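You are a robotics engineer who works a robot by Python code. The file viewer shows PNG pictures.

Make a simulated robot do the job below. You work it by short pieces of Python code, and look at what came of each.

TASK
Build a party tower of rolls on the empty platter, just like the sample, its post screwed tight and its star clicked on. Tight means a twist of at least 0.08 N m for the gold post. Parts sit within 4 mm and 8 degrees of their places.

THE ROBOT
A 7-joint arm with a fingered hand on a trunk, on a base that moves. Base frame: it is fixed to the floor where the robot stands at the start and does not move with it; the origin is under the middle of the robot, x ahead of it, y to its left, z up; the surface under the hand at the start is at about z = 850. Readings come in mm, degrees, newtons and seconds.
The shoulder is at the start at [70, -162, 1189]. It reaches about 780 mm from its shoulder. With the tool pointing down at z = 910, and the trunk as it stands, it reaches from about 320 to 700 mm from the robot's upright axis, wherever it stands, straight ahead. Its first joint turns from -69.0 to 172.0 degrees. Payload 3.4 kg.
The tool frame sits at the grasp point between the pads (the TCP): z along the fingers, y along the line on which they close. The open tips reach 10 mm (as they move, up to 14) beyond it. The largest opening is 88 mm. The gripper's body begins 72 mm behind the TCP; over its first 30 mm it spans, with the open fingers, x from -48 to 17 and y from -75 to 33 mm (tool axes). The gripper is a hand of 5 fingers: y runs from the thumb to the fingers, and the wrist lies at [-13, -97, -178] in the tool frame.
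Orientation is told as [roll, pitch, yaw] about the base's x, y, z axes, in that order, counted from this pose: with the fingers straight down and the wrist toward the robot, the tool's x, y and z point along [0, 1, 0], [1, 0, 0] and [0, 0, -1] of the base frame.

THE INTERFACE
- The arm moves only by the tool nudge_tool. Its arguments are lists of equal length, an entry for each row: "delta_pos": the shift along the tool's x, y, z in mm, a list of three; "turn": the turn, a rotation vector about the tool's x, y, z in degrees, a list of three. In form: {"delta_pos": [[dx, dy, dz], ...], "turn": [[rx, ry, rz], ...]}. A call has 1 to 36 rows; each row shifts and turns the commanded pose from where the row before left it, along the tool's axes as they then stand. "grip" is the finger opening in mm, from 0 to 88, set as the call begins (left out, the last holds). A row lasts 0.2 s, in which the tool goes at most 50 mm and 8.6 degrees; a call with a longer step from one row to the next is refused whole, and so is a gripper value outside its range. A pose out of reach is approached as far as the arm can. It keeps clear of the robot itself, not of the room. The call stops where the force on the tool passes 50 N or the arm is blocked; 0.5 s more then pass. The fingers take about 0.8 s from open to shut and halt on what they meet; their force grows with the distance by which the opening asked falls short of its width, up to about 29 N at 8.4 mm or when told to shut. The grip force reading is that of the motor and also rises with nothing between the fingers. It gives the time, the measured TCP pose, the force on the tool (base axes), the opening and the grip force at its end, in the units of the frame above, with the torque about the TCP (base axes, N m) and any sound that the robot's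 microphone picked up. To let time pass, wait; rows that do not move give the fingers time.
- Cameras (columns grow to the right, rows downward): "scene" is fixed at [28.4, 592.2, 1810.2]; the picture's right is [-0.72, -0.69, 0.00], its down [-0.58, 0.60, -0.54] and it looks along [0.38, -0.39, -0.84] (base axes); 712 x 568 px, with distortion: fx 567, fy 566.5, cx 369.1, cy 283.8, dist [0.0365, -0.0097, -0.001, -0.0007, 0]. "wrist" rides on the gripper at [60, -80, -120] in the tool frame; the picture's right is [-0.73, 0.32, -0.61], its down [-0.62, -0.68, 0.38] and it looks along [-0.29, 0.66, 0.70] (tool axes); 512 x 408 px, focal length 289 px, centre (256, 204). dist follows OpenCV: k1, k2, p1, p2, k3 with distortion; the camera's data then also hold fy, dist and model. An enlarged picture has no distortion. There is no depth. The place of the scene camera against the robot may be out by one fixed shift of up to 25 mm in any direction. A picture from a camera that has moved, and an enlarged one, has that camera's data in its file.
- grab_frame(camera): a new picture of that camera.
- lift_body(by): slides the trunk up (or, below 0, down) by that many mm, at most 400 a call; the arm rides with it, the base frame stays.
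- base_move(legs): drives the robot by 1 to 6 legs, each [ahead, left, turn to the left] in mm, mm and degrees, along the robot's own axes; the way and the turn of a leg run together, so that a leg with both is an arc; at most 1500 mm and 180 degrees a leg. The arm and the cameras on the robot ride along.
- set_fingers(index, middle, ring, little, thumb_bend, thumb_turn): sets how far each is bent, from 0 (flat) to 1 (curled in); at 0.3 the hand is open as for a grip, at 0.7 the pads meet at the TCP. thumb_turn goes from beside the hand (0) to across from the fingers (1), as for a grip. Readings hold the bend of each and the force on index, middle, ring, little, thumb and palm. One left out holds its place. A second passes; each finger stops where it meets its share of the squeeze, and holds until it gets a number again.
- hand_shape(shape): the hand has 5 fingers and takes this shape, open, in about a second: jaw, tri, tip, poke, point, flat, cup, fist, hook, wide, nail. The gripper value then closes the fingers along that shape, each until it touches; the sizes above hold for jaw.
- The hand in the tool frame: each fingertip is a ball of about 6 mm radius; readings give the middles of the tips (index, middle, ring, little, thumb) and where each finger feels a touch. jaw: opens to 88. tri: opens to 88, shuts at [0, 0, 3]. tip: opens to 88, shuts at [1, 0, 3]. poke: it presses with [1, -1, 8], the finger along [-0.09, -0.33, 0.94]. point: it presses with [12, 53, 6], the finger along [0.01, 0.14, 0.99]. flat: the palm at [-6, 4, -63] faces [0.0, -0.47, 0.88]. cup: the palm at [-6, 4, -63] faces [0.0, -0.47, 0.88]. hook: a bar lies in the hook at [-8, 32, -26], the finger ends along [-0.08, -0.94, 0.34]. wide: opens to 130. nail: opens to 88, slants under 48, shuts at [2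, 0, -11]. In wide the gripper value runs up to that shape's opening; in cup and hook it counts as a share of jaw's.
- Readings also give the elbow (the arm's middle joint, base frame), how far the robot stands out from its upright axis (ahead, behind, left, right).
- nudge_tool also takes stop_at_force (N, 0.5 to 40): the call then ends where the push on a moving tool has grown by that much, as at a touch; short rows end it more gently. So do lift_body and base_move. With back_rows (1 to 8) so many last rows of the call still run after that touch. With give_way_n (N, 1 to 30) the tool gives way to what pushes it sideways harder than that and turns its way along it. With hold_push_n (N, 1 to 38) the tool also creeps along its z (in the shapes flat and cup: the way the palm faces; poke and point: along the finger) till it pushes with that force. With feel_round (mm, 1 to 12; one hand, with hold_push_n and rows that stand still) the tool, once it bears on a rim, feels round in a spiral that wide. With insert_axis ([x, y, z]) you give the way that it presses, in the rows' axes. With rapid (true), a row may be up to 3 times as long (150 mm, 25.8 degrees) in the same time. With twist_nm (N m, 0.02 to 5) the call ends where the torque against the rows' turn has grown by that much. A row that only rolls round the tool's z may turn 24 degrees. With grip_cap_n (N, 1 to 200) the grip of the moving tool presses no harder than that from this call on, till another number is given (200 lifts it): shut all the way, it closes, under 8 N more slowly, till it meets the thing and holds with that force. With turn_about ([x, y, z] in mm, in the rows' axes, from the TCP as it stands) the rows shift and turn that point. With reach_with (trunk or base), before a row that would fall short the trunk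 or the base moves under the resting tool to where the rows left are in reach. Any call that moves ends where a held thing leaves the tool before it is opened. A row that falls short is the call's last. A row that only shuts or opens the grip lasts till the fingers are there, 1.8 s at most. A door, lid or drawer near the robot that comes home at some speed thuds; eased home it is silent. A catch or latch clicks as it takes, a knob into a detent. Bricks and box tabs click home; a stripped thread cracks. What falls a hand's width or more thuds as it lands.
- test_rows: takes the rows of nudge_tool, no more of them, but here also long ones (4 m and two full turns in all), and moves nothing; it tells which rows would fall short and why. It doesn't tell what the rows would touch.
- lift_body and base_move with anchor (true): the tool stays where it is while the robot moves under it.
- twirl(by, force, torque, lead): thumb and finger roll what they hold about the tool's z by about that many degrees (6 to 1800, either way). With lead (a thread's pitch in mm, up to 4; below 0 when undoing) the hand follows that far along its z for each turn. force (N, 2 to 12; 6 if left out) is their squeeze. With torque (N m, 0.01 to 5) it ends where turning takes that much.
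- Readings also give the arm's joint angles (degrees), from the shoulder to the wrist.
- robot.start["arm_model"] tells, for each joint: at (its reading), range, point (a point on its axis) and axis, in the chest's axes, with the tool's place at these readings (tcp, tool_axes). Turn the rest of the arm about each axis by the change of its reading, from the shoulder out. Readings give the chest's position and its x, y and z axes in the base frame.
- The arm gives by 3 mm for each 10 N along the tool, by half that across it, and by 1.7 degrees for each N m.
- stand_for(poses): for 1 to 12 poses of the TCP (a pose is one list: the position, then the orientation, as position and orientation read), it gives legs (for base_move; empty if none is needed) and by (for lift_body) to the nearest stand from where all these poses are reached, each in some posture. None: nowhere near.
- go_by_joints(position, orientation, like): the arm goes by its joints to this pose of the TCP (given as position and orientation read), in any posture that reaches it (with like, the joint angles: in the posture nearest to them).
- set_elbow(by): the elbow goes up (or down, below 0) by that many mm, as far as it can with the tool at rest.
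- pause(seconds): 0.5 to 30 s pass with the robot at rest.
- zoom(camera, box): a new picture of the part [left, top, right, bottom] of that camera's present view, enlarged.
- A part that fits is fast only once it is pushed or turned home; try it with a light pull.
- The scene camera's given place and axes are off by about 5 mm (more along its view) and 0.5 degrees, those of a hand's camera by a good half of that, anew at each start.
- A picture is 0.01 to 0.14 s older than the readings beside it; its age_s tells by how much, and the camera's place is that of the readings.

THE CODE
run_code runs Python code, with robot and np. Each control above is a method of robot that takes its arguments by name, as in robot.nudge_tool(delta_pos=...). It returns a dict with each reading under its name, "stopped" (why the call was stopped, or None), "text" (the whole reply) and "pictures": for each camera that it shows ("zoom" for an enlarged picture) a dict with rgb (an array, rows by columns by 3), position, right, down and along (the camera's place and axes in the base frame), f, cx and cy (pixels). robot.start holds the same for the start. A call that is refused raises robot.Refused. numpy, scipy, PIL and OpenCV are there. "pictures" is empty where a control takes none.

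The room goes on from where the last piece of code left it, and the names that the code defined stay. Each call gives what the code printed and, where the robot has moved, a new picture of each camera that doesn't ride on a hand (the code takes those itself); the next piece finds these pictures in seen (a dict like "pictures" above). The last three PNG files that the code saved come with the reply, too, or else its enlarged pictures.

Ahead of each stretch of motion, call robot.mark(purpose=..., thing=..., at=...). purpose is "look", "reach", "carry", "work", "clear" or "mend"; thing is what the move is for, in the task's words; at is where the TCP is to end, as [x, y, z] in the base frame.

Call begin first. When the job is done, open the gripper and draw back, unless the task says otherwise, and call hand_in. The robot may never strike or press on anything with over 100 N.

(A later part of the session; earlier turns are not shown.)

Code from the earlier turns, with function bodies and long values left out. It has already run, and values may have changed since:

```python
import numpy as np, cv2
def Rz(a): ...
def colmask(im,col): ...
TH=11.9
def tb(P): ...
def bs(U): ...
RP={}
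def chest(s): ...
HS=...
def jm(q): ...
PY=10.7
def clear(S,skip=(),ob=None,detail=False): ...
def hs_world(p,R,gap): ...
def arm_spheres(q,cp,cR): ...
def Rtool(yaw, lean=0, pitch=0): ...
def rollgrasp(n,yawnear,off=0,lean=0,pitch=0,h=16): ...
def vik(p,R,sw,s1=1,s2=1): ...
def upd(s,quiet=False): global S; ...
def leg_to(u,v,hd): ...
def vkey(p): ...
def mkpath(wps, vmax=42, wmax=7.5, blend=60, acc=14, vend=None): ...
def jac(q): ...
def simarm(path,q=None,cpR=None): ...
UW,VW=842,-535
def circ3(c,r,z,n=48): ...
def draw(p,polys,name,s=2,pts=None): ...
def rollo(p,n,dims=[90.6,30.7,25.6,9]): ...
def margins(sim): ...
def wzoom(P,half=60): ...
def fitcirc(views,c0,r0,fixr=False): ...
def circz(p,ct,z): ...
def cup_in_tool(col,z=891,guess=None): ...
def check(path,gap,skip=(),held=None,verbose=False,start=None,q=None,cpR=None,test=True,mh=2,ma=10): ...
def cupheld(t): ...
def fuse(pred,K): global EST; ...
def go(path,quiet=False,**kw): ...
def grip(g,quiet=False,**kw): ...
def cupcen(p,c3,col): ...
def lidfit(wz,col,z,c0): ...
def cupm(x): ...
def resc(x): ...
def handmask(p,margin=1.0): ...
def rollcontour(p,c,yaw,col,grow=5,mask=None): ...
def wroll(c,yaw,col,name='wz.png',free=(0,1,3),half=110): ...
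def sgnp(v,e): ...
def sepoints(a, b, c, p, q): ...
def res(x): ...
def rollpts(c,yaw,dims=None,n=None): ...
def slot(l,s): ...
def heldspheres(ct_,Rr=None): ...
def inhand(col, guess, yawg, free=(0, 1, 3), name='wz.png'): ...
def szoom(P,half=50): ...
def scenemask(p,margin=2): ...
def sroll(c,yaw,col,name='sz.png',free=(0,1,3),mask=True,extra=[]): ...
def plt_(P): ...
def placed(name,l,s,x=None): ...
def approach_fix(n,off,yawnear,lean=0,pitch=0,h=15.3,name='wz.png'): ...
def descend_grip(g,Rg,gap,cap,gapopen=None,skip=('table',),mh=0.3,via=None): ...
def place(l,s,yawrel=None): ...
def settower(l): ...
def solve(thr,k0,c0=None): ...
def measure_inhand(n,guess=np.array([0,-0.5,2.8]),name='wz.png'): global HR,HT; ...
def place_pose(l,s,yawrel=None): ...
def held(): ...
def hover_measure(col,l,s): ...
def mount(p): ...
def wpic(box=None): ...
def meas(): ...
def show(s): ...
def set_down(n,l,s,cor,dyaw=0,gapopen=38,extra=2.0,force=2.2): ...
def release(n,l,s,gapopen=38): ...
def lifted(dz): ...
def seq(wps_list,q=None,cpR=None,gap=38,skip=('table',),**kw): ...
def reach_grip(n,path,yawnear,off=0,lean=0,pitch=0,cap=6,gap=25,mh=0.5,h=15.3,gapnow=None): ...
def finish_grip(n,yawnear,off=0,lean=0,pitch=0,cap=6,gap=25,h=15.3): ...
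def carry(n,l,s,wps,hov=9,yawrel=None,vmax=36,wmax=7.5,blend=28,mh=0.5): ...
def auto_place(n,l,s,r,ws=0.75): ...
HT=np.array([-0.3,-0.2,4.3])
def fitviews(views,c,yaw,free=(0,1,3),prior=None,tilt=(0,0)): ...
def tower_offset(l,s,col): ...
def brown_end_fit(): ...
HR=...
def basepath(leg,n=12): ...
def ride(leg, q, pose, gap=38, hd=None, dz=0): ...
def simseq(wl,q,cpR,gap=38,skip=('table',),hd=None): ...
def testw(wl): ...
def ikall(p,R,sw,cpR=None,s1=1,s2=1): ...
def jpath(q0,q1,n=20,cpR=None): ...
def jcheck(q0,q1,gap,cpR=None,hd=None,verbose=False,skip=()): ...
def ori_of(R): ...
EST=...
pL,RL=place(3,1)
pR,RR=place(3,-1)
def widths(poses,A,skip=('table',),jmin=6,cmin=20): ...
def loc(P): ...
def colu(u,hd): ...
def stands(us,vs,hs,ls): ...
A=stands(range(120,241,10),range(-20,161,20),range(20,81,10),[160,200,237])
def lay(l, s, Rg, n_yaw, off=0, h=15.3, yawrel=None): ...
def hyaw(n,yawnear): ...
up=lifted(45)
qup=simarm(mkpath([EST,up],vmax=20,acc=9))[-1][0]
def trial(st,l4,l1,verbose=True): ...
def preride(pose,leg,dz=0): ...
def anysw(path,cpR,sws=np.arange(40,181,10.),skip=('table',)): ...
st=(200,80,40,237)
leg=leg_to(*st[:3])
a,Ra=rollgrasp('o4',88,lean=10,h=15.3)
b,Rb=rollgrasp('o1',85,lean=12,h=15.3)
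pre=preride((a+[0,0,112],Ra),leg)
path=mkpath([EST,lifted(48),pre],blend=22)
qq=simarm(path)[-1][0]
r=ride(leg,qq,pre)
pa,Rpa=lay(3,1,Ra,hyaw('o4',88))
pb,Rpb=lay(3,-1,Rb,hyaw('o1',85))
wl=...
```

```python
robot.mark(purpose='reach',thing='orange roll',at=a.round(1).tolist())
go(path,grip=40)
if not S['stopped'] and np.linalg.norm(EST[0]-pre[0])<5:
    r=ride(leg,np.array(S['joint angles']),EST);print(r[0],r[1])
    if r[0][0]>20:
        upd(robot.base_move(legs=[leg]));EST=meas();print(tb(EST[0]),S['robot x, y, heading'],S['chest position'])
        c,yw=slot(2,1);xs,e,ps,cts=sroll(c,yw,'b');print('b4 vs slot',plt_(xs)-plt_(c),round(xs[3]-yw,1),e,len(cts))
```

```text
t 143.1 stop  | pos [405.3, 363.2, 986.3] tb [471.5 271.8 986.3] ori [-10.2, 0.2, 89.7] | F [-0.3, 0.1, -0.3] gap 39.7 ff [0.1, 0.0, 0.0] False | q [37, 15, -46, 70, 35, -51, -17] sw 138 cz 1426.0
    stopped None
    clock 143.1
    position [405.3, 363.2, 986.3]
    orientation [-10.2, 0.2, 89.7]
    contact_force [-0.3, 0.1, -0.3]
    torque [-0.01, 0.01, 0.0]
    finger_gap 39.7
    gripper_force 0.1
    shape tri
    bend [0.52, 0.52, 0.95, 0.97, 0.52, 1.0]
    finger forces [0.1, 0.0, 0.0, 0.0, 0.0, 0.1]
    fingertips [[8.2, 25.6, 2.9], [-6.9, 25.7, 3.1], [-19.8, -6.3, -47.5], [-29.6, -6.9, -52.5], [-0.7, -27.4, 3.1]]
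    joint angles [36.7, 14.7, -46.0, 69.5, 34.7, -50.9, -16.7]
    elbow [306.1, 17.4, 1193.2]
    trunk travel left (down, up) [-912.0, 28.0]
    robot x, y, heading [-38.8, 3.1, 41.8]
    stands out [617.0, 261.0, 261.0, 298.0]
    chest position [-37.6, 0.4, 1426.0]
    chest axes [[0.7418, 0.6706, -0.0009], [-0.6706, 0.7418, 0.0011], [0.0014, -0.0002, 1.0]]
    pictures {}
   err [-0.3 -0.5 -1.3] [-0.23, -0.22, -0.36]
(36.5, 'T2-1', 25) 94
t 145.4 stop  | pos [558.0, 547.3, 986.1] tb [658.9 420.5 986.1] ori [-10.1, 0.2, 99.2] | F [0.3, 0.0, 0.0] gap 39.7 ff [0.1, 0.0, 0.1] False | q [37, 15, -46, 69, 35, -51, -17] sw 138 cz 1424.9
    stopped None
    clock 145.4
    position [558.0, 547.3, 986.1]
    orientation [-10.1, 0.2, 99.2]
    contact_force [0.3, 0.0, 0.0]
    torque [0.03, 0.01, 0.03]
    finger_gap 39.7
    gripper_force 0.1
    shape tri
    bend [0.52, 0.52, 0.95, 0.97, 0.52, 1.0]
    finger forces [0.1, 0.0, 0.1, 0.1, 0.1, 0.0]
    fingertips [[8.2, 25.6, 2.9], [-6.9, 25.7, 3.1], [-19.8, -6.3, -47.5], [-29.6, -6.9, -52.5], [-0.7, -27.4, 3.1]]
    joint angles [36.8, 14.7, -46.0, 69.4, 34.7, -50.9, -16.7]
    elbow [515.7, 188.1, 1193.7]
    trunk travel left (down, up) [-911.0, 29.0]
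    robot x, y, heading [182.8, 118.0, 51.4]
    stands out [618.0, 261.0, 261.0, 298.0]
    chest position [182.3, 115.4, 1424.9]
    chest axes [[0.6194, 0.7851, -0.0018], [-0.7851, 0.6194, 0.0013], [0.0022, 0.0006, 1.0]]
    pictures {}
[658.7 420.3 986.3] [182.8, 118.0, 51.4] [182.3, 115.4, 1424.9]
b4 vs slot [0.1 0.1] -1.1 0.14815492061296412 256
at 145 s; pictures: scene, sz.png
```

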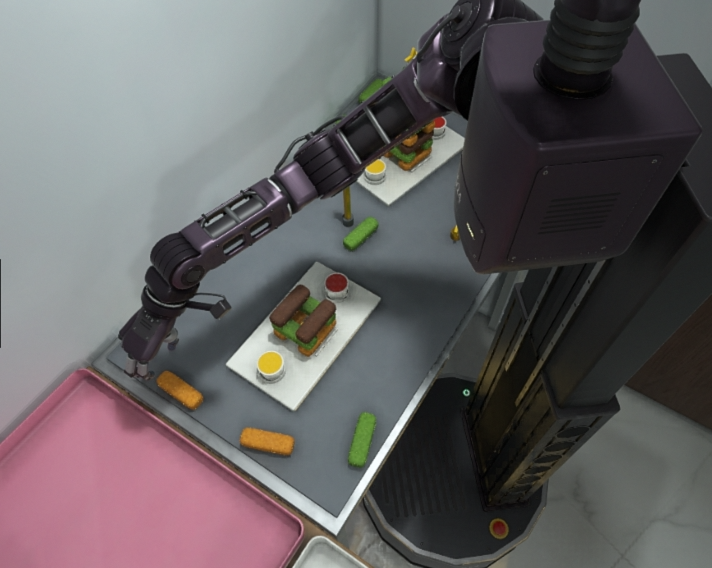

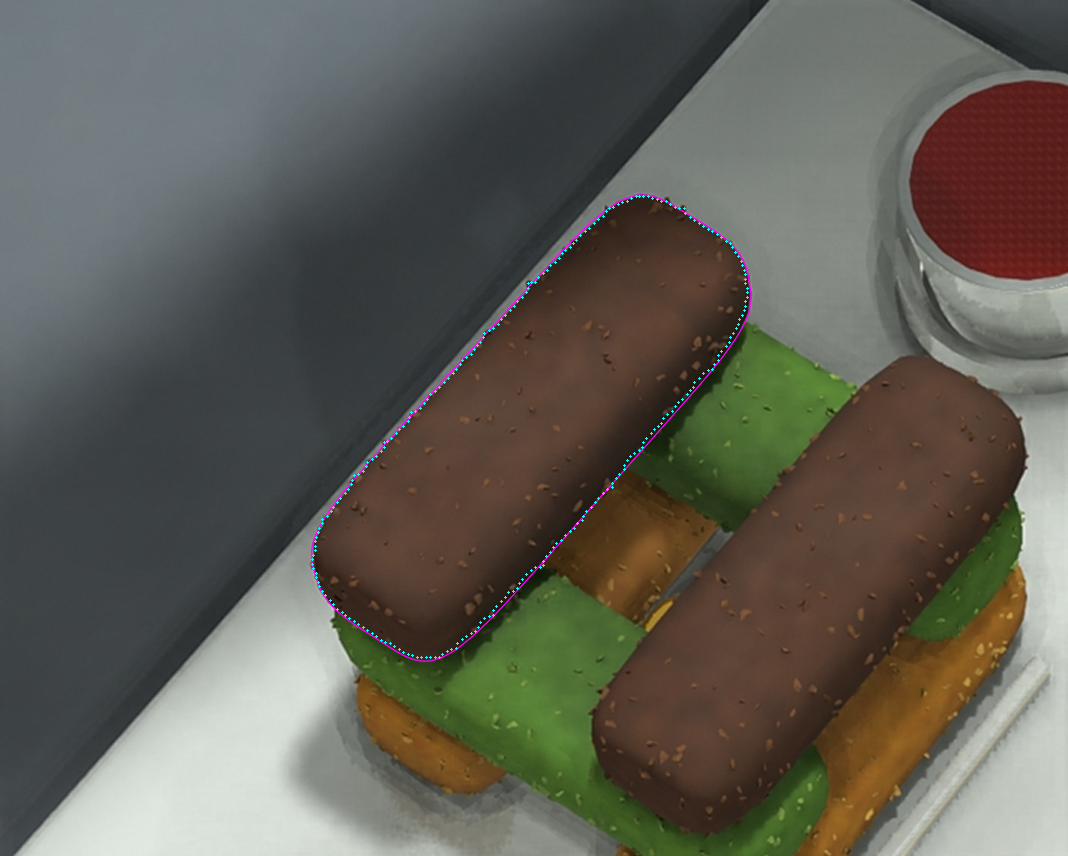

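```python
seen_=set(S.keys())-{'mean force'}
ok=reach_grip('o4',mkpath([EST,(a+[0,0,28],Ra)],vmax=30,acc=10),88,lean=10);print(ok)
```

```text
9 rows; hand (4.0, 'o4', 25, 8) arm (100.9, 'T2+1', 0, 8) held  ikerr 0.2 margins [22. 23.] q end [ 41.   0. -47.  24.  58. -24. -50.] sw 141
t 147.1 stop  | pos [552.5, 551.0, 904.5] tb [654.2 425.2 904.5] ori [-10.4, 0.0, 100.2] | F [0.1, 0.3, -0.4] gap 39.7 ff [0.1, 0.1, 0.0] False | q [38, 6, -48, 44, 42, -33, -31] sw 139 cz 1424.8
    stopped None
    clock 147.1
    position [552.5, 551.0, 904.5]
    orientation [-10.4, 0.0, 100.2]
    contact_force [0.1, 0.3, -0.4]
    torque [-0.01, 0.0, 0.03]
    finger_gap 39.7
    gripper_force 0.1
    shape tri
    bend [0.52, 0.52, 0.95, 0.97, 0.52, 1.0]
    finger forces [0.1, 0.1, 0.0, 0.0, 0.0, 0.0]
    fingertips [[8.2, 25.6, 2.9], [-6.9, 25.7, 3.1], [-19.8, -6.3, -47.5], [-29.6, -6.9, -52.5], [-0.7, -27.4, 3.1]]
    joint angles [37.6, 6.5, -48.0, 43.5, 42.3, -32.9, -31.2]
    elbow [486.8, 222.0, 1191.8]
    trunk travel left (down, up) [-911.0, 29.0]
    robot x, y, heading [182.9, 118.0, 51.4]
    stands out [616.0, 261.0, 261.0, 261.0]
    chest position [182.0, 117.1, 1424.8]
    chest axes [[0.6195, 0.785, -0.0008], [-0.785, 0.6195, 0.001], [0.0013, 0.0, 1.0]]
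    pictures {}
   err [-1.3 -0.5  0.6] [0.06, -0.33, 0.07]
wrist sees o4 off by (tool) [ 1.3 -1.1 -0.2] yaw -0.4 e 0.14 169
4 rows; hand (3.9, 'o4', 25, 2) arm (99.3, 'T2+1', 0, 3) held  ikerr 0.2 margins [24. 25.] q end [ 40.   1. -47.  27.  55. -25. -47.] sw 140
t 149.4 stop  | pos [551.7, 548.1, 875.5] tb [652.9 422.6 875.5] ori [-9.9, 0.0, 100.2] | F [-0.3, -0.2, -0.4] gap 27.5 ff [2.6, 3.2, 5.4] False | q [40, 1, -47, 27, 54, -25, -47] sw 140 cz 1424.8
    stopped None
    clock 149.4
    position [551.7, 548.1, 875.5]
    orientation [-9.9, 0.0, 100.2]
    contact_force [-0.3, -0.2, -0.4]
    mean force [0.14, 0.11, 0.0]
    torque [-0.02, 0.0, -0.05]
    finger_gap 27.5
    gripper_force 6.2
    shape tri
    bend [0.58, 0.58, 0.98, 0.99, 0.57, 1.0]
    finger forces [2.6, 3.2, 0.0, 0.0, 5.4, 0.0]
    fingertips [[8.0, 20.1, 2.6], [-7.1, 20.2, 2.9], [-20.3, -6.7, -49.9], [-30.4, -7.4, -55.0], [-0.5, -19.8, 2.1]]
    touch [[7.3, 15.8, 2.9], [-7.1, 14.4, 3.2], None, None, [0.1, -14.6, 2.0]]
    joint angles [40.3, 1.0, -46.9, 26.7, 54.5, -25.2, -47.2]
    elbow [471.2, 247.3, 1201.4]
    trunk travel left (down, up) [-911.0, 29.0]
    robot x, y, heading [182.9, 118.0, 51.4]
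    stands out [613.0, 261.0, 261.0, 261.0]
    chest position [181.9, 117.3, 1424.8]
    chest axes [[0.6195, 0.785, -0.001], [-0.785, 0.6195, 0.0009], [0.0013, 0.0002, 1.0]]
    pictures {}
in hand [ 0.7 -0.2  2.5] yaw -1.1 e 0.16 128
True
at 149 s; pictures: scene, wz.png
```

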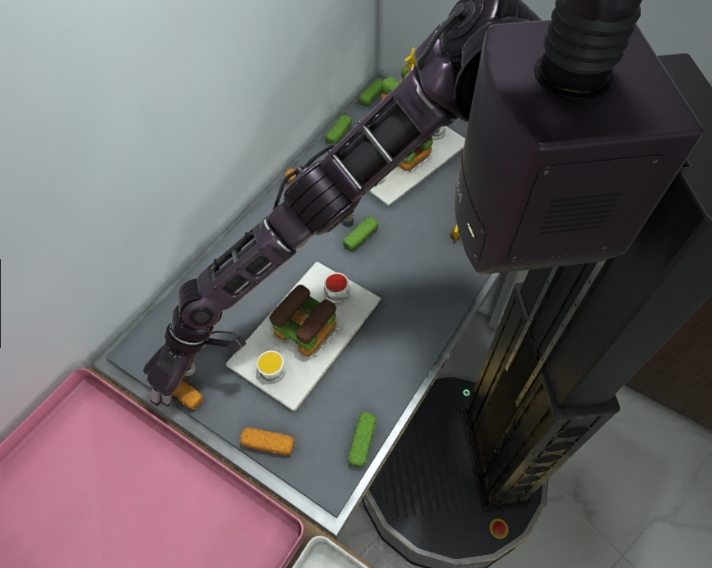

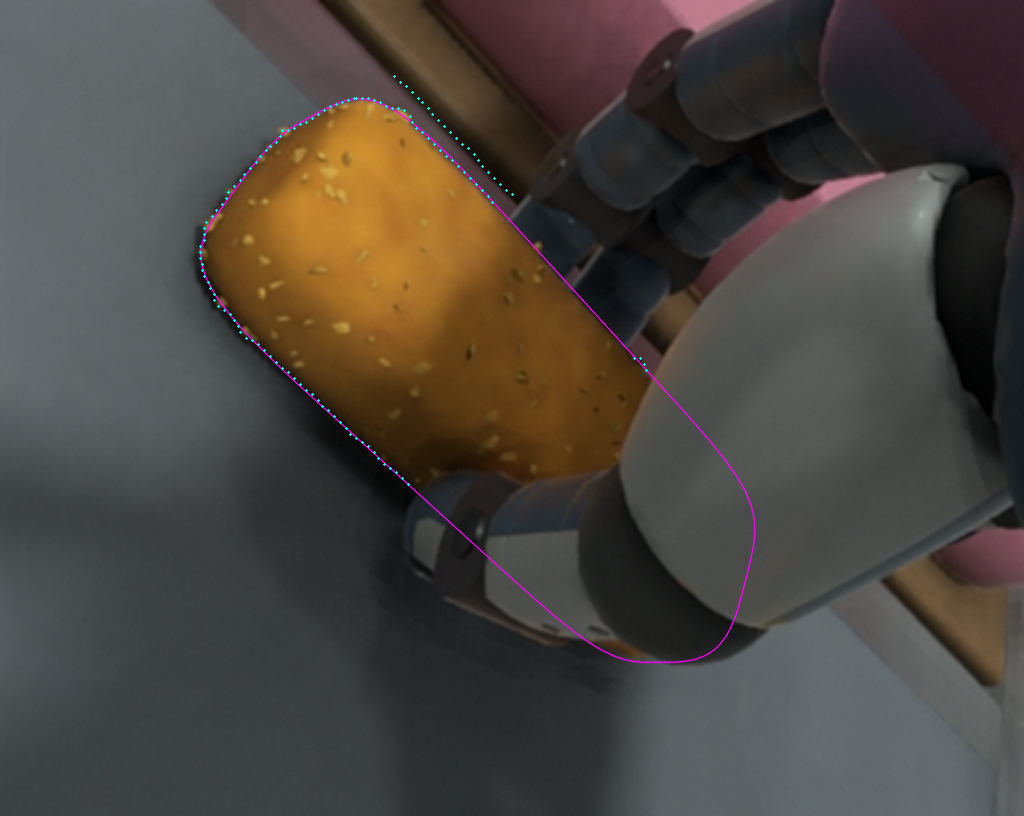

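```python
st=robot.start
import types,dis
used=set()
def gl(co):
    for i in dis.get_instructions(co):
        if i.opname in('LOAD_GLOBAL','STORE_GLOBAL'): used.add(i.argval)
    for c_ in co.co_consts:
        if isinstance(c_,types.CodeType): gl(c_)
for k,f in list(globals().items()):
    if isinstance(f,types.FunctionType) and f.__globals__ is globals(): gl(f.__code__)
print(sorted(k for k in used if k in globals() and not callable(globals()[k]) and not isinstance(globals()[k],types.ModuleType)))
r=carry('o4',3,1,lambda pp,Rp:[lifted(100),(pp+[0,0,42],Rp)],blend=35);print(r)
```

```text
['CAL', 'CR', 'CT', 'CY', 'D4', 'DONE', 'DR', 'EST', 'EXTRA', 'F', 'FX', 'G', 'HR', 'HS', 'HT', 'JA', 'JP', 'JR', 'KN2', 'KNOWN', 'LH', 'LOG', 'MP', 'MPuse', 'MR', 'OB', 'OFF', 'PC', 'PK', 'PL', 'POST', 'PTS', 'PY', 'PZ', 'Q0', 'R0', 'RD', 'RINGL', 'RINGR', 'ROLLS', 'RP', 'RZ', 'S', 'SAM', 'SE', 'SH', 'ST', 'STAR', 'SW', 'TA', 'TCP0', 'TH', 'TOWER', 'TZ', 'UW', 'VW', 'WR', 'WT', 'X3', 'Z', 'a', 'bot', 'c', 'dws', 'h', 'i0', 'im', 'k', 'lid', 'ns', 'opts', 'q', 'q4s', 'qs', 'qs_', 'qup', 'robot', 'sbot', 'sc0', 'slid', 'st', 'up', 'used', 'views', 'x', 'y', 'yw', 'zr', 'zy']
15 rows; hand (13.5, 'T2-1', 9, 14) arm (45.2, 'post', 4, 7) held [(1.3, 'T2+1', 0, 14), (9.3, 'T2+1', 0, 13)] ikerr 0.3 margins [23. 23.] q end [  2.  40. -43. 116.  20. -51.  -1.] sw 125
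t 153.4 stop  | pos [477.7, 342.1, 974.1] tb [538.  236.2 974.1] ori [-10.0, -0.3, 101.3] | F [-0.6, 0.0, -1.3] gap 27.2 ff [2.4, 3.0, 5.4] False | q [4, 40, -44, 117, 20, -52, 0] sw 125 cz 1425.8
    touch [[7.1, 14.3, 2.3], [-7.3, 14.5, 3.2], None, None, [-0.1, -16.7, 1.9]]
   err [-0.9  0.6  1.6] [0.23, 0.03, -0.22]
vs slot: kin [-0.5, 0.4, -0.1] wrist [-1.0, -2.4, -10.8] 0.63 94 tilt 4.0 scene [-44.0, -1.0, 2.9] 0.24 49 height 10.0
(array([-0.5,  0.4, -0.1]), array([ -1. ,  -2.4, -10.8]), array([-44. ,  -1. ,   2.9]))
at 153 s; pictures: scene, wz.png, sz.png
```

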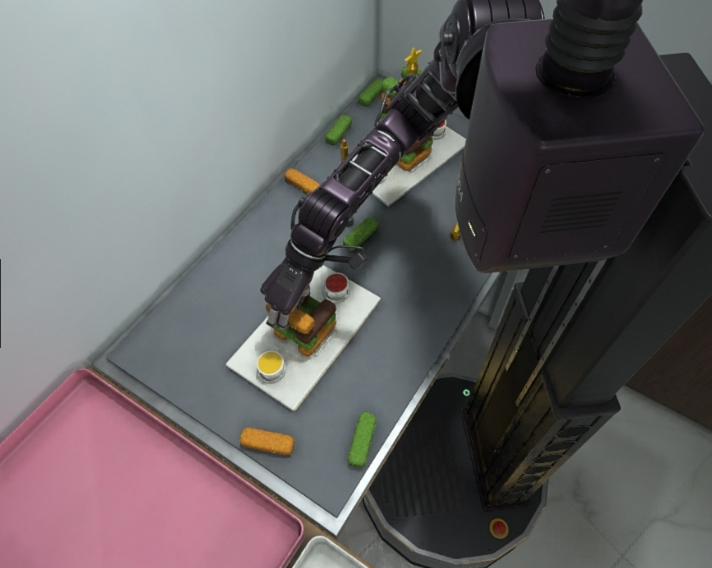

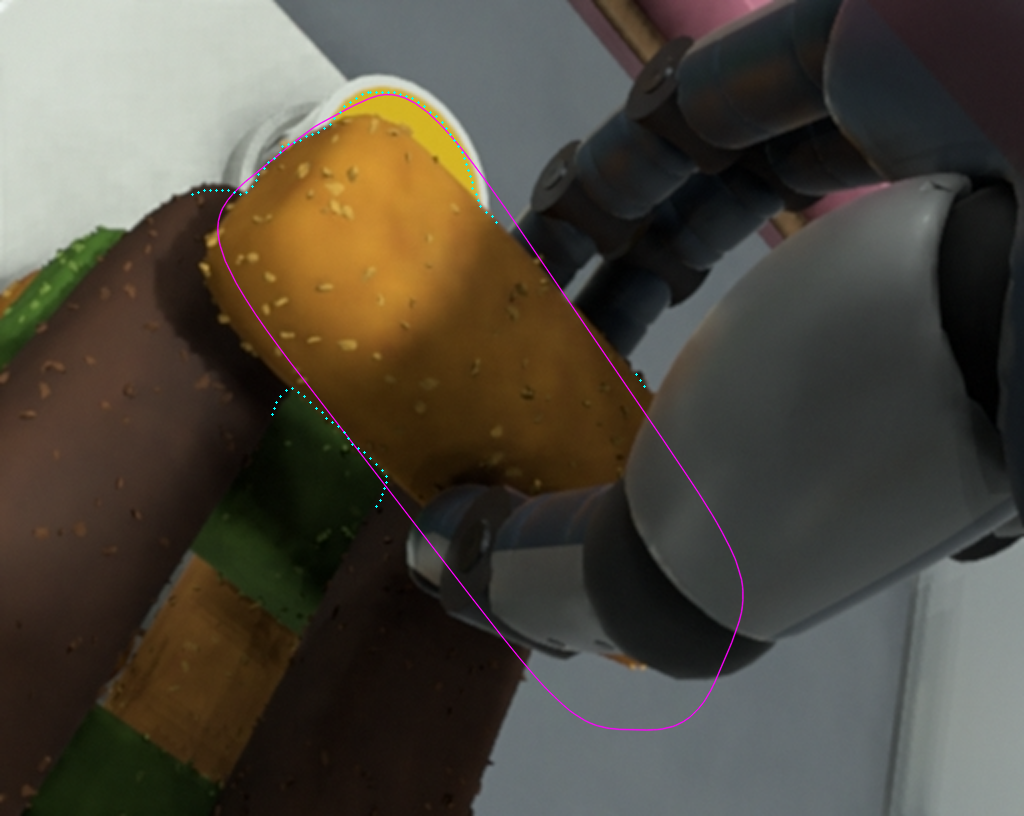

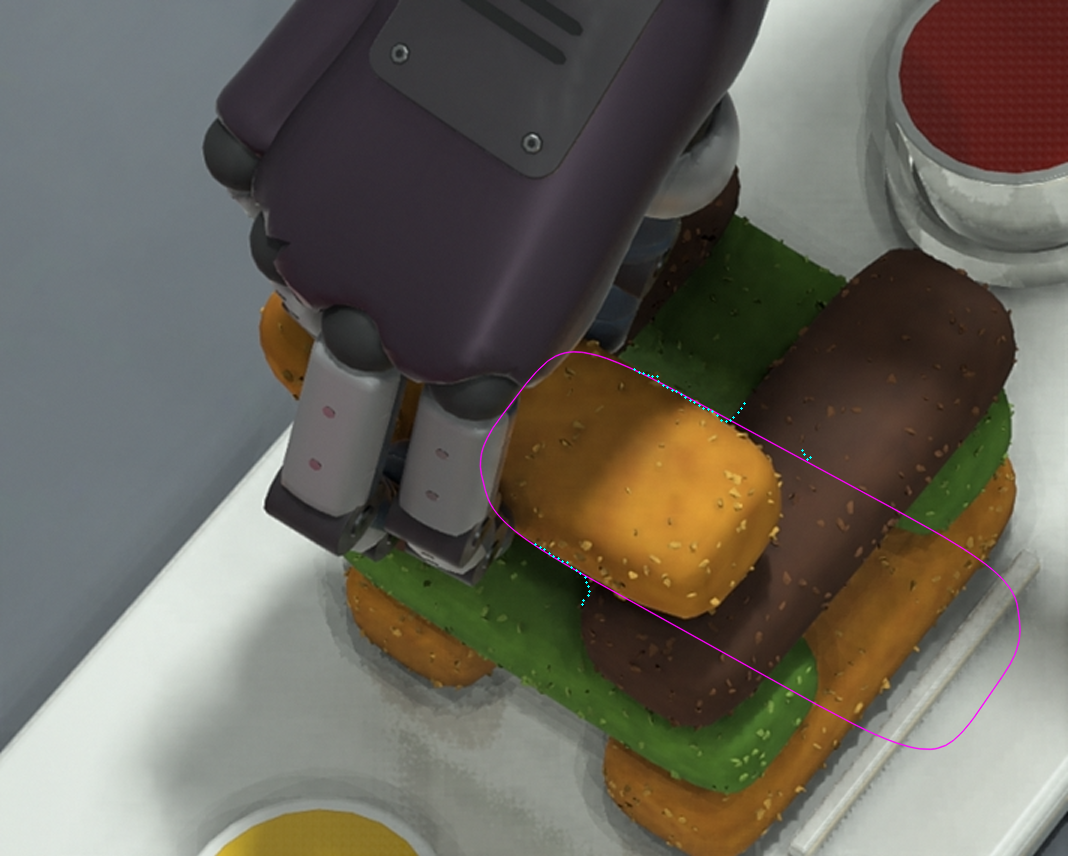

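```python
cg=EST[0]+EST[1]@HT;ps=szoom(cg);pw=wzoom(cg,125)
for nm,im_,pts in [('s',ps['rgb'],[(680,470),(580,430),(690,590),(560,520),(800,520),(860,380),(640,660),(760,580),(890,590),(720,300)]),('w',pw['rgb'],[(320,230),(470,330),(300,350),(520,440),(190,260),(80,400),(450,680),(430,130),(330,520)])]:
    sc_=1.5 if nm=='s' else 2
    print(nm,[im_[int(v/sc_),int(u/sc_)].tolist() for u,v in pts])
```

```text
s [[193, 129, 49], [74, 50, 17], [130, 85, 27], [103, 66, 22], [85, 61, 48], [62, 45, 36], [47, 33, 24], [39, 28, 21], [108, 70, 27], [21, 31, 10]]
w [[199, 136, 48], [90, 58, 19], [101, 67, 22], [74, 49, 17], [41, 29, 22], [86, 62, 48], [25, 17, 13], [218, 186, 37], [13, 19, 6]]
at 153 s; pictures: 455_zoom.png, 457_zoom.png
```

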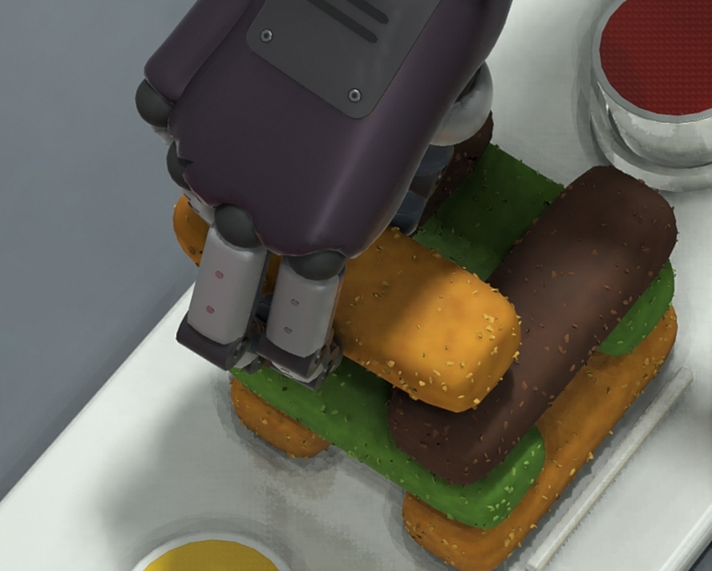

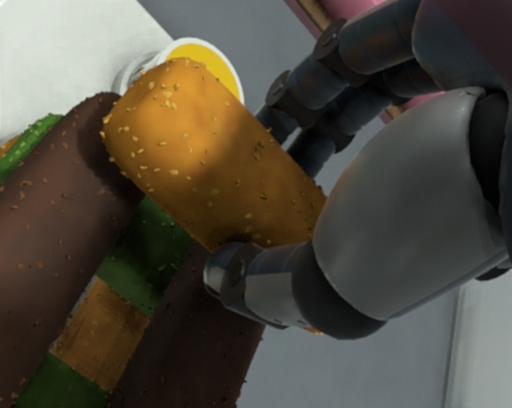

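```python
colmask0=colmask
def colmask(rgb,col):
    m=colmask0(rgb,col)
    if col=='g': return m
    f=cv2.GaussianBlur(rgb.astype(np.float32),(0,0),0.9)+0.5;br=f[...,2]/f[...,0];gr=f[...,1]/f[...,0]
    k=((br<0.37)&(gr<0.77)&(gr>0.5)) if col=='o' else (br>0.36)
    # take away only solid patches of the other colour
    other=cv2.morphologyEx(((m>0)&~k).astype(np.uint8),cv2.MORPH_OPEN,np.ones((5,5),np.uint8))
    m=(m>0)&(other==0)
    return cv2.morphologyEx(m.astype(np.uint8),cv2.MORPH_OPEN,np.ones((5,5),np.uint8))
r=hover_measure('o',3,1)
```

```text
vs slot: kin [-0.5, 0.4, -0.1] wrist [-0.5, -0.6, 0.1] 0.28 115 tilt -0.6 scene [1.7, 0.8, 1.3] 0.24 114 height 10.0
at 153 s; pictures: wz.png, sz.png
```

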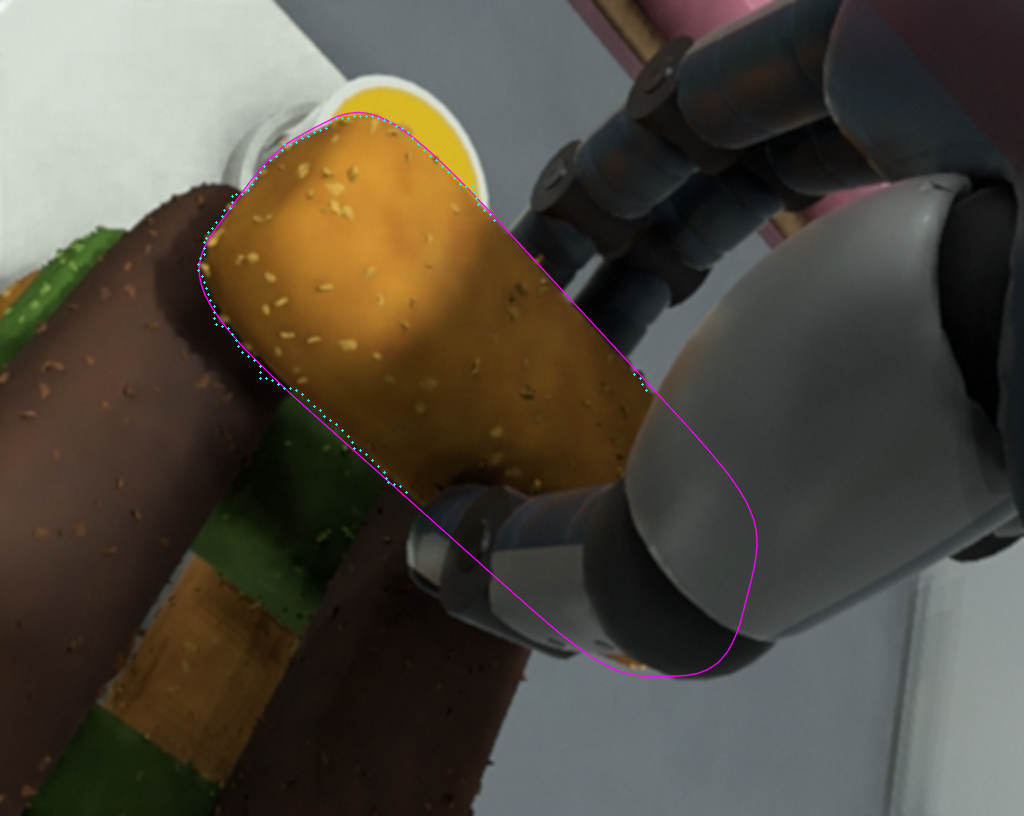

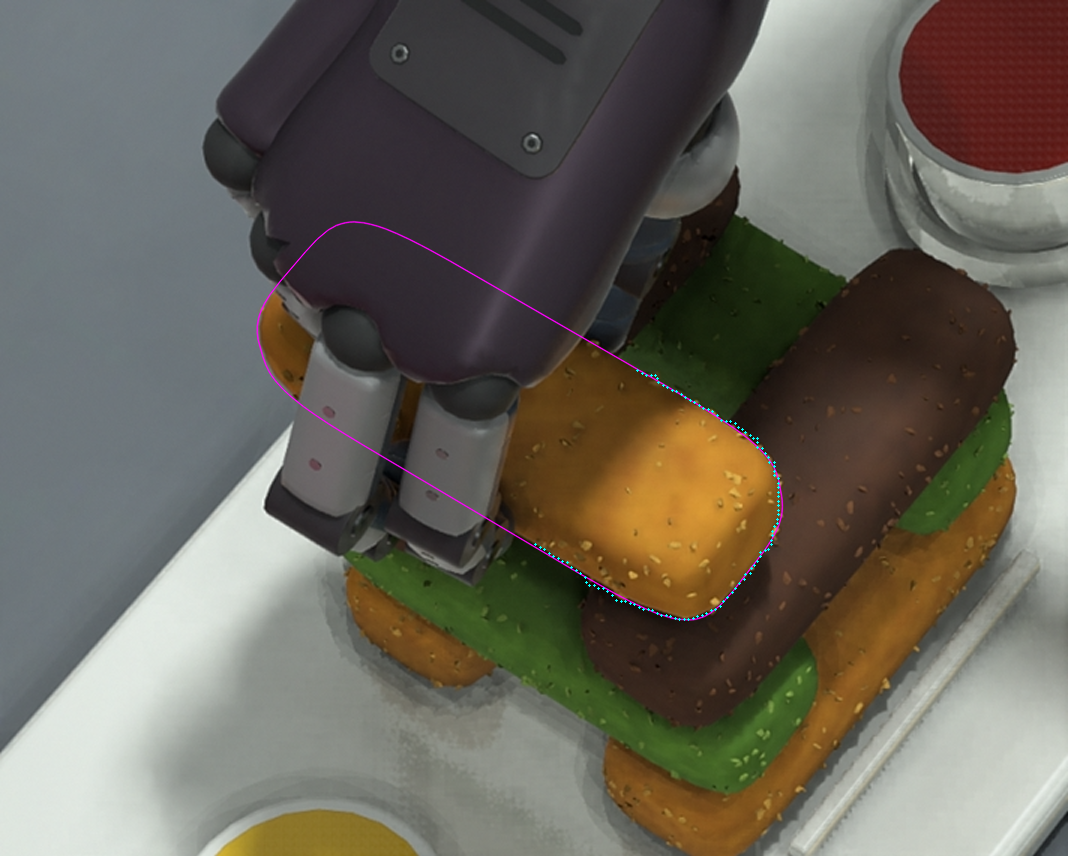

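```python
set_down.__defaults__=(0,38,4.0,2.2)
print(auto_place('o4',3,1,r))
```

```text
down: stopped height -1.1 [-0.4, 0.5, 1.8] [2.8, 3.3, 0.0, 0.0, 5.9, 0.0]
released: vs slot [ 0.7 -0.8] -0.3 e 0.19 118 gap 37.3 [0.1, 0.1, 0.0, 0.0, 0.0, 0.1]
True
at 156 s; pictures: scene, sz.png
```

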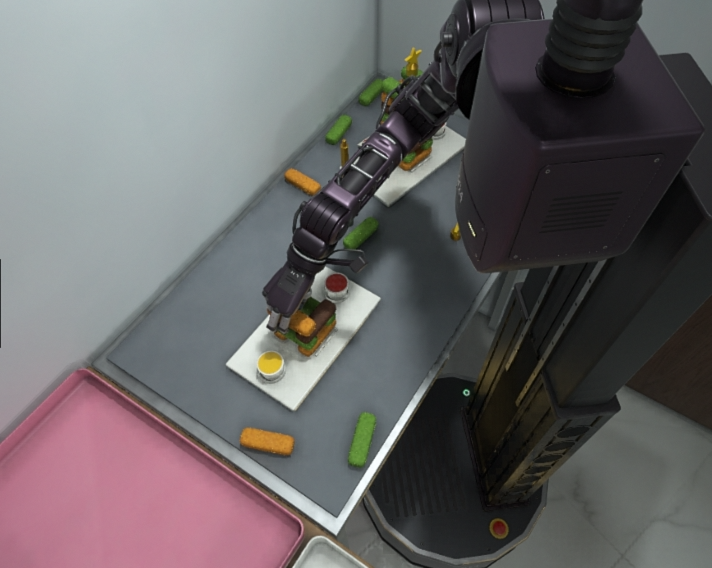

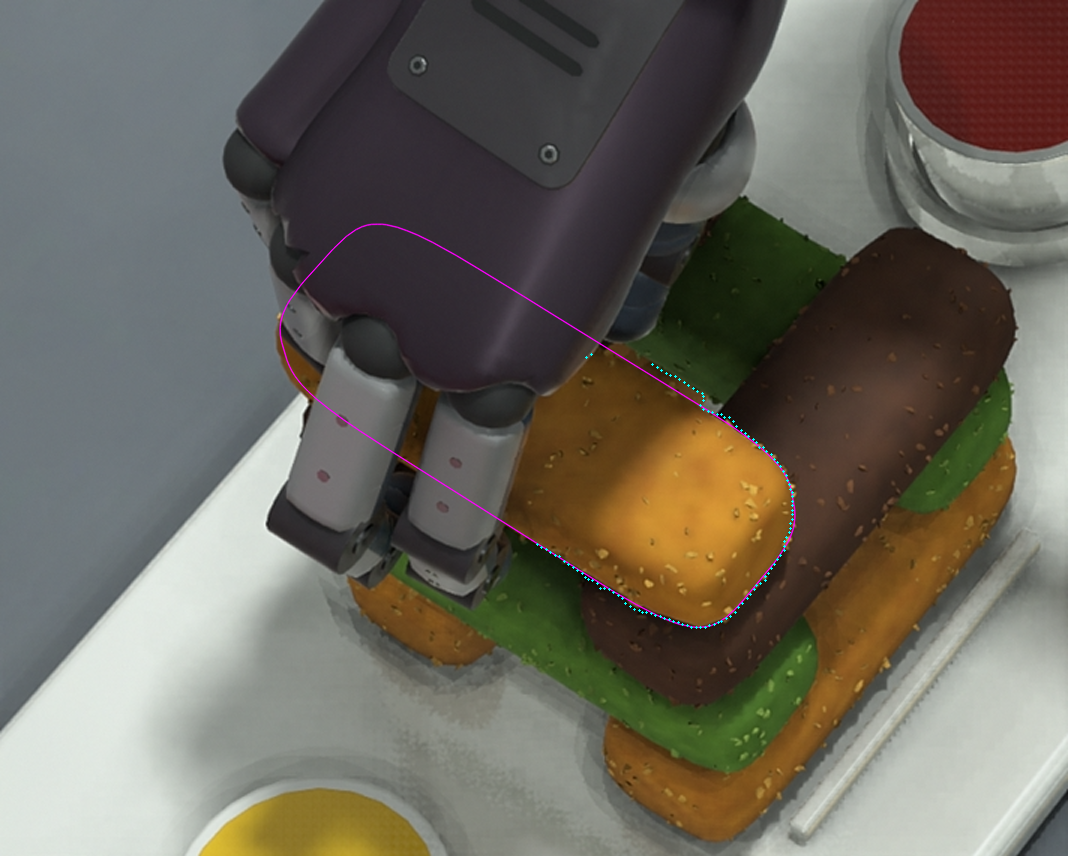

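```python
go1,Ro1=rollgrasp('o1',85,lean=12,h=15.3)
Rmid=Rtool(TH+85,lean=6)
for wp in ([lifted(42),(bs([752,110,1000]),Rmid),(go1+[0,0,80],Ro1),(go1+[0,0,28],Ro1)],):
    path=mkpath([EST]+wp,blend=40,vmax=36)
    check(path+mkpath([path[-1],(go1,Ro1)],vmax=14),40,skip=('table',),verbose=True)
    print(anysw(path,chest(S),np.arange(60,131,10.)))
```

```text
0 [536.8 234.1 972.7] [  3.  40. -44. 117.  20. -52.   0.] sw 124 e 0.2 (4.0, 'T3+1', 9) (77.5, 'post', 3) 
1 [540.5 231.9 992.6] [  4.  42. -43. 121.  22. -55.   1.] sw 123 e 0.1 (14.1, 'T3+1', 9) (77.5, 'post', 3) 
2 [ 561.   220.1 1003.4] [  5.  46. -41. 121.  27. -53.   1.] sw 117 e 0.3 (20.4, 'T3+1', 9) (78.0, 'post', 3) 
3 [ 591.1  202.8 1002.9] [  6.  51. -40. 118.  34. -48.  -2.] sw 110 e 0.1 (21.2, 'T3+1', 9) (75.0, 'post', 2) 
4 [ 621.2  185.4 1002.3] [  7.  55. -39. 114.  41. -43.  -6.] sw 103 e 0.1 (40.7, 'T3+1', 9) (71.3, 'post', 1) 
5 [ 651.3  168.1 1001.8] [  9.  59. -40. 109.  50. -39. -12.] sw 98 e 0.1 (70.6, 'T3+1', 9) (68.9, 'post', 1) 
6 [ 681.4  150.7 1001.3] [ 12.  62. -41. 103.  60. -35. -20.] sw 93 e 0.1 (91.3, 'post', 0) (70.2, 'post', 0) 
7 [ 711.5  133.3 1000.7] [ 15.  64. -42.  97.  72. -34. -31.] sw 91 e 0.1 (82.0, 'post', 8) (72.7, 'post', 0) 
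8 [737.7 113.6 999.2] [ 16.  64. -42.  91.  83. -34. -42.] sw 89 e 0.0 (60.5, 'farwall', 24) (77.1, 'post', 0) 
9 [752.   86.9 994.9] [ 14.  66. -40.  86.  92. -33. -52.] sw 86 e 0.0 (46.4, 'farwall', 24) (76.1, 'post', 0) 
10 [755.7  53.9 987.9] [  8.  68. -37.  84. 101. -31. -63.] sw 82 e 0.1 (27.3, 'post', 8) (71.6, 'post', 0) 
11 [758.   19.9 980.6] [  2.  70. -33.  82. 110. -30. -74.] sw 78 e 0.1 (17.9, 'post', 8) (72.2, 'post', 0) 
12 [760.2 -14.  973.4] [ -5.  70. -27.  78. 118. -31. -86.] sw 75 e 0.0 (31.5, 'post', 8) (78.6, 'post', 0) 
13 [762.5 -47.9 966.1] [-11.  69. -21.  73. 125. -34. -96.] sw 74 e 0.0 (39.5, 'farwall', 24) (75.4, 'sstar', 2) 
14 [764.6 -78.8 956.3] [ -14.   67.  -16.   67.  129.  -38. -105.] sw 74 e 0.0 (38.3, 'farwall', 24) (54.2, 'sstar', 1) 
15 [765.6 -94.7 934.5] [ -11.   62.  -16.   59.  128.  -42. -112.] sw 78 e 0.0 (37.6, 'farwall', 24) (41.4, 'sstar', 1) 
16 [765.7 -96.6 913.1] [  -6.   58.  -17.   51.  127.  -45. -116.] sw 82 e 0.0 (22.0, 'o1', 9) (42.9, 'sstar', 2) 
17 [765.7 -96.6 903.6] [  -4.   56.  -17.   47.  126.  -46. -118.] sw 84 e 0.0 (14.3, 'o1', 9) (40.1, 'sample', 0) 
18 [765.7 -96.6 894.6] [  -1.   54.  -18.   43.  126.  -47. -120.] sw 86 e 0.0 (8.2, 'o1', 9) (38.3, 'sample', 0) 
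19 [765.7 -96.6 883.4] [   2.   52.  -18.   38.  125.  -49. -123.] sw 88 e 0.0 (4.3, 'o1', 9) (37.9, 'sample', 0) 
20 [765.7 -96.6 875.6] [   5.   50.  -19.   33.  125.  -51. -126.] sw 91 e 0.0 (4.2, 'o1', 14) (38.9, 'sample', 0) 
21 rows; hand (4.0, 'T3+1', 9, 0) arm (37.9, 'sample', 0, 19) held  ikerr 0.3 margins [23. 26.] q end [   5.   50.  -19.   33.  125.  -51. -126.] sw 91
(32.8, 'post', 1, 10, np.float64(130.0))
at 156 s; pictures: scene
```

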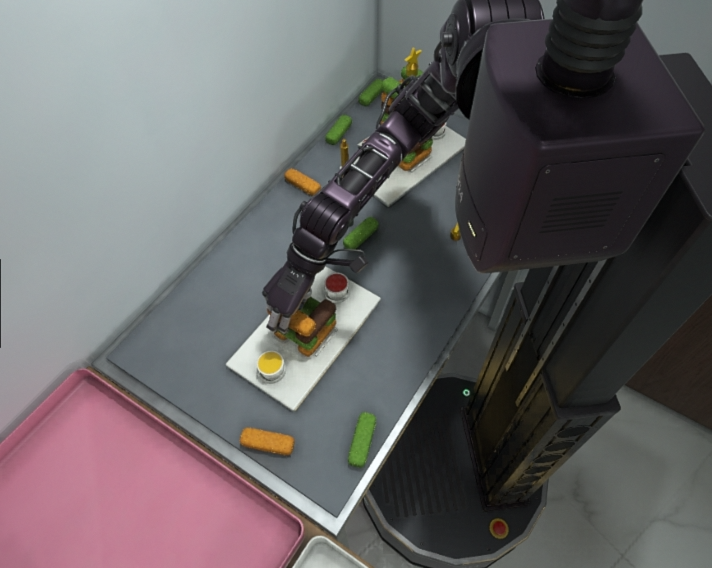

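```python
print(HS[:9])
for z1,z2,l1,l2 in [(1010,1000,3,6),(1020,1015,3,8),(1000,985,0,4)]:
    wp=[lifted(42),(bs([758,110,z1]),Rtool(TH+87,lean=l1)),(bs([768,-60,z2]),Rtool(TH+85,lean=l2)),(go1+[0,0,60],Ro1),(go1+[0,0,28],Ro1)]
    path=mkpath([EST]+wp,blend=40,vmax=36)
    check(path[4:-2],40,skip=('table','T3+1','o1'),test=False)
    print(anysw(path,chest(S),np.arange(60,111,10.)))
```

```text
[[ -13.  -97. -178.   50.]
 [ -13.  -64. -134.   42.]
 [ -13.  -37.  -98.   34.]
 [  -2.   -5.  -85.   22.]
 [ -26.   -5.  -85.   22.]
 [  -2.   18.  -68.   17.]
 [ -30.   18.  -68.   17.]
 [  60.  -80. -120.   12.]
 [  66.  -93. -134.   22.]]
12 rows; hand (31.2, 'farwall', 24, 9) arm (43.5, 'sstar', 1, 11) held  ikerr 0.3 margins [31. 39.] q end [ -10.   63.  -18.   59.  130.  -42. -112.] sw 76
(39.2, 'sample', 0, 17, np.float64(100.0))
13 rows; hand (32.5, 'farwall', 24, 9) arm (42.8, 'sstar', 1, 12) held  ikerr 0.2 margins [30. 37.] q end [ -10.   63.  -19.   59.  131.  -41. -112.] sw 76
(39.2, 'sample', 0, 18, np.float64(100.0))
12 rows; hand (28.0, 'farwall', 0, 6) arm (43.8, 'sstar', 1, 11) held  ikerr 0.2 margins [32. 39.] q end [ -10.   62.  -17.   58.  129.  -42. -111.] sw 77
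(39.2, 'sample', 0, 17, np.float64(100.0))
at 156 s; pictures: none, as the robot has not moved
```

```python
VIA=[(bs([758,110,1015]),Rtool(TH+87,lean=3)),(bs([768,-60,1008]),Rtool(TH+85,lean=7))]
path=mkpath([EST,lifted(42)]+VIA+[(go1+[0,0,60],Ro1),(go1+[0,0,28],Ro1)],blend=40,vmax=36)
print(reach_grip('o1',path,85,lean=12,gapnow=40))
```

```text
22 rows; hand (3.9, 'T3+1', 9, 0) arm (37.9, 'sample', 0, 20) held  ikerr 0.3 margins [23. 26.] q end [   5.   50.  -20.   33.  126.  -51. -126.] sw 90
t 160.8 stop  | pos [769.0, 62.6, 905.8] tb [765.4 -97.3 905.8] ori [-11.9, 0.3, 97.4] | F [0.0, -0.5, -0.7] gap 39.1 ff [0.0, 0.1, 0.0] False | q [-6, 56, -16, 51, 124, -45, -115] sw 84 cz 1425.8
   err [-0.6 -0.9  2. ] [-0.3, 0.13, -0.22]
wrist sees o1 off by (tool) [ 2.5 -0.6 -0.5] yaw -0.1 e 0.21 179
4 rows; hand (3.7, 'o1', 14, 2) arm (36.3, 'sample', 0, 2) held  ikerr 0.3 margins [31. 33.] q end [   3.   50.  -17.   35.  123.  -50. -125.] sw 91
t 163.1 stop  | pos [766.9, 63.4, 876.7] tb [763.5 -96.1 876.7] ori [-11.9, 0.3, 97.4] | F [1.2, -0.1, -0.7] gap 28.6 ff [2.0, 2.5, 4.7] False | q [1, 51, -16, 38, 123, -49, -123] sw 90 cz 1425.8
    mean force [0.01, 0.38, -0.2]
    touch [[7.1, 16.3, 2.3], [-7.1, 15.1, 3.2], None, None, [-1.3, -15.0, 2.2]]
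in hand [ 1.7 -0.7  2.8] yaw -2.0 e 0.27 118
True
at 163 s; pictures: scene, wz.png
```

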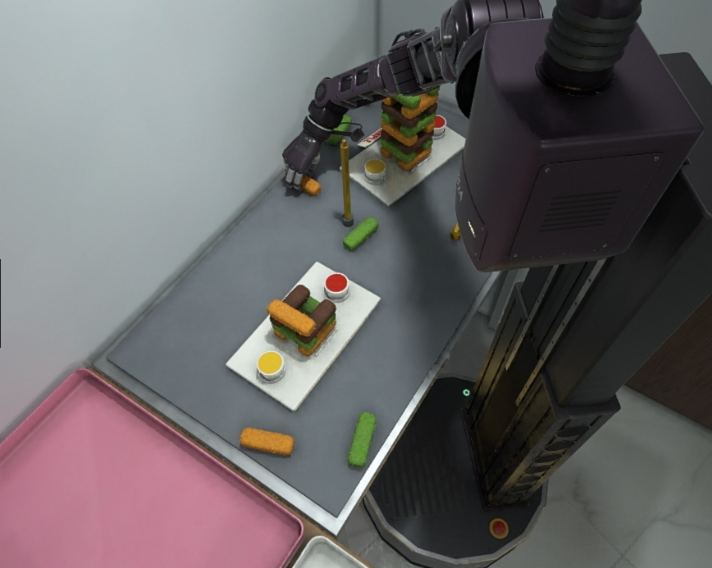

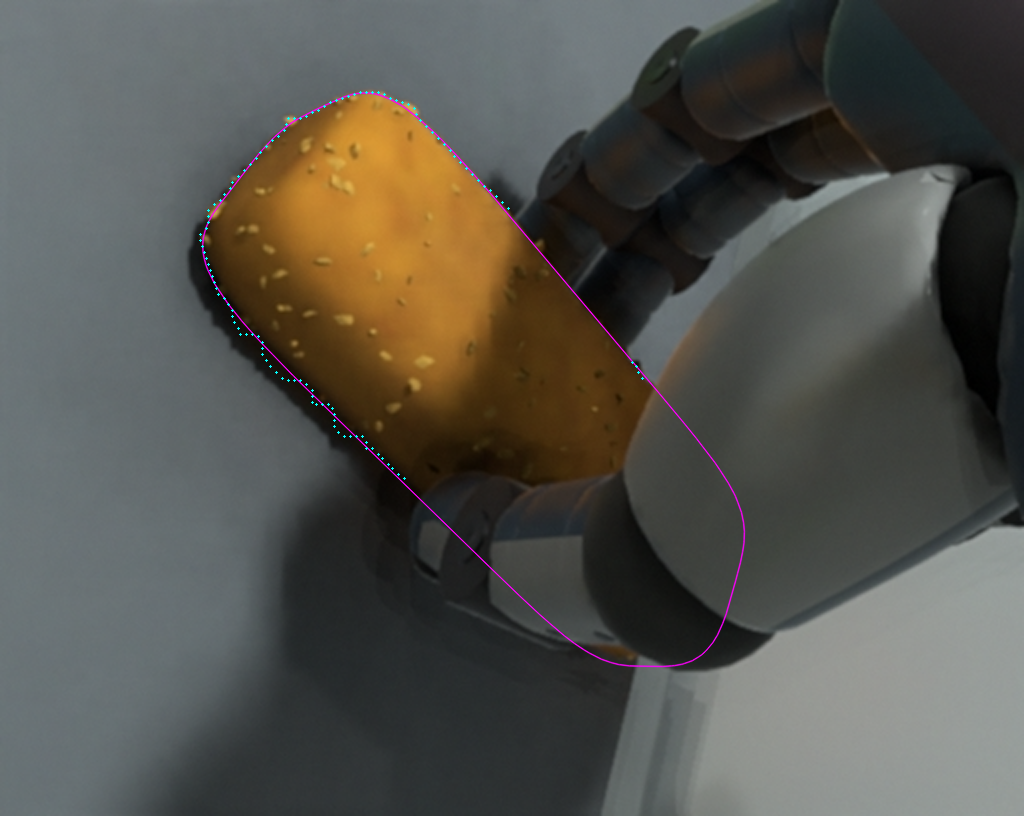

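```python
HR=EST[1].T@Rz(1.5)@EST[1]@HR;HT=HT*[0.5,1,1]
r=carry('o1',3,-1,lambda pp,Rp:[lifted(60)]+VIA[::-1]+[(pp+[0,0,42],Rp)],blend=35);print(r)
```

```text
22 rows; hand (10.8, 'T2-1', 9, 21) arm (35.9, 'sample', 0, 0) held [(1.3, 'T2+1', 0, 21), (9.3, 'T2+1', 0, 20)] ikerr 0.2 margins [17. 31.] q end [ -7.  47. -39. 121.  16. -45.   2.] sw 113
t 167.7 stop  | pos [489.2, 282.9, 970.6] tb [537.  175.9 970.6] ori [-12.1, 0.0, 101.0] | F [0.6, 0.2, -1.1] gap 27.5 ff [2.0, 2.6, 4.7] False | q [-7, 48, -40, 122, 16, -46, 3] sw 111 cz 1427.7
    touch [[6.5, 16.2, 3.3], [-7.4, 15.0, 3.0], None, None, [0.3, -15.9, 1.4]]
   err [ 0.7 -1.8 -1.3] [0.22, -0.11, 0.14]
vs slot: kin [0.2, -1.1, 0.1] wrist [-1.1, -2.4, -1.9] 0.55 160 tilt 2.0 scene [1.4, -0.3, -1.3] 0.16 118 height 8.2
(array([ 0.2, -1.1,  0.1]), array([-1.1, -2.4, -1.9]), array([ 1.4, -0.3, -1.3]))
at 168 s; pictures: scene, wz.png, sz.png
```

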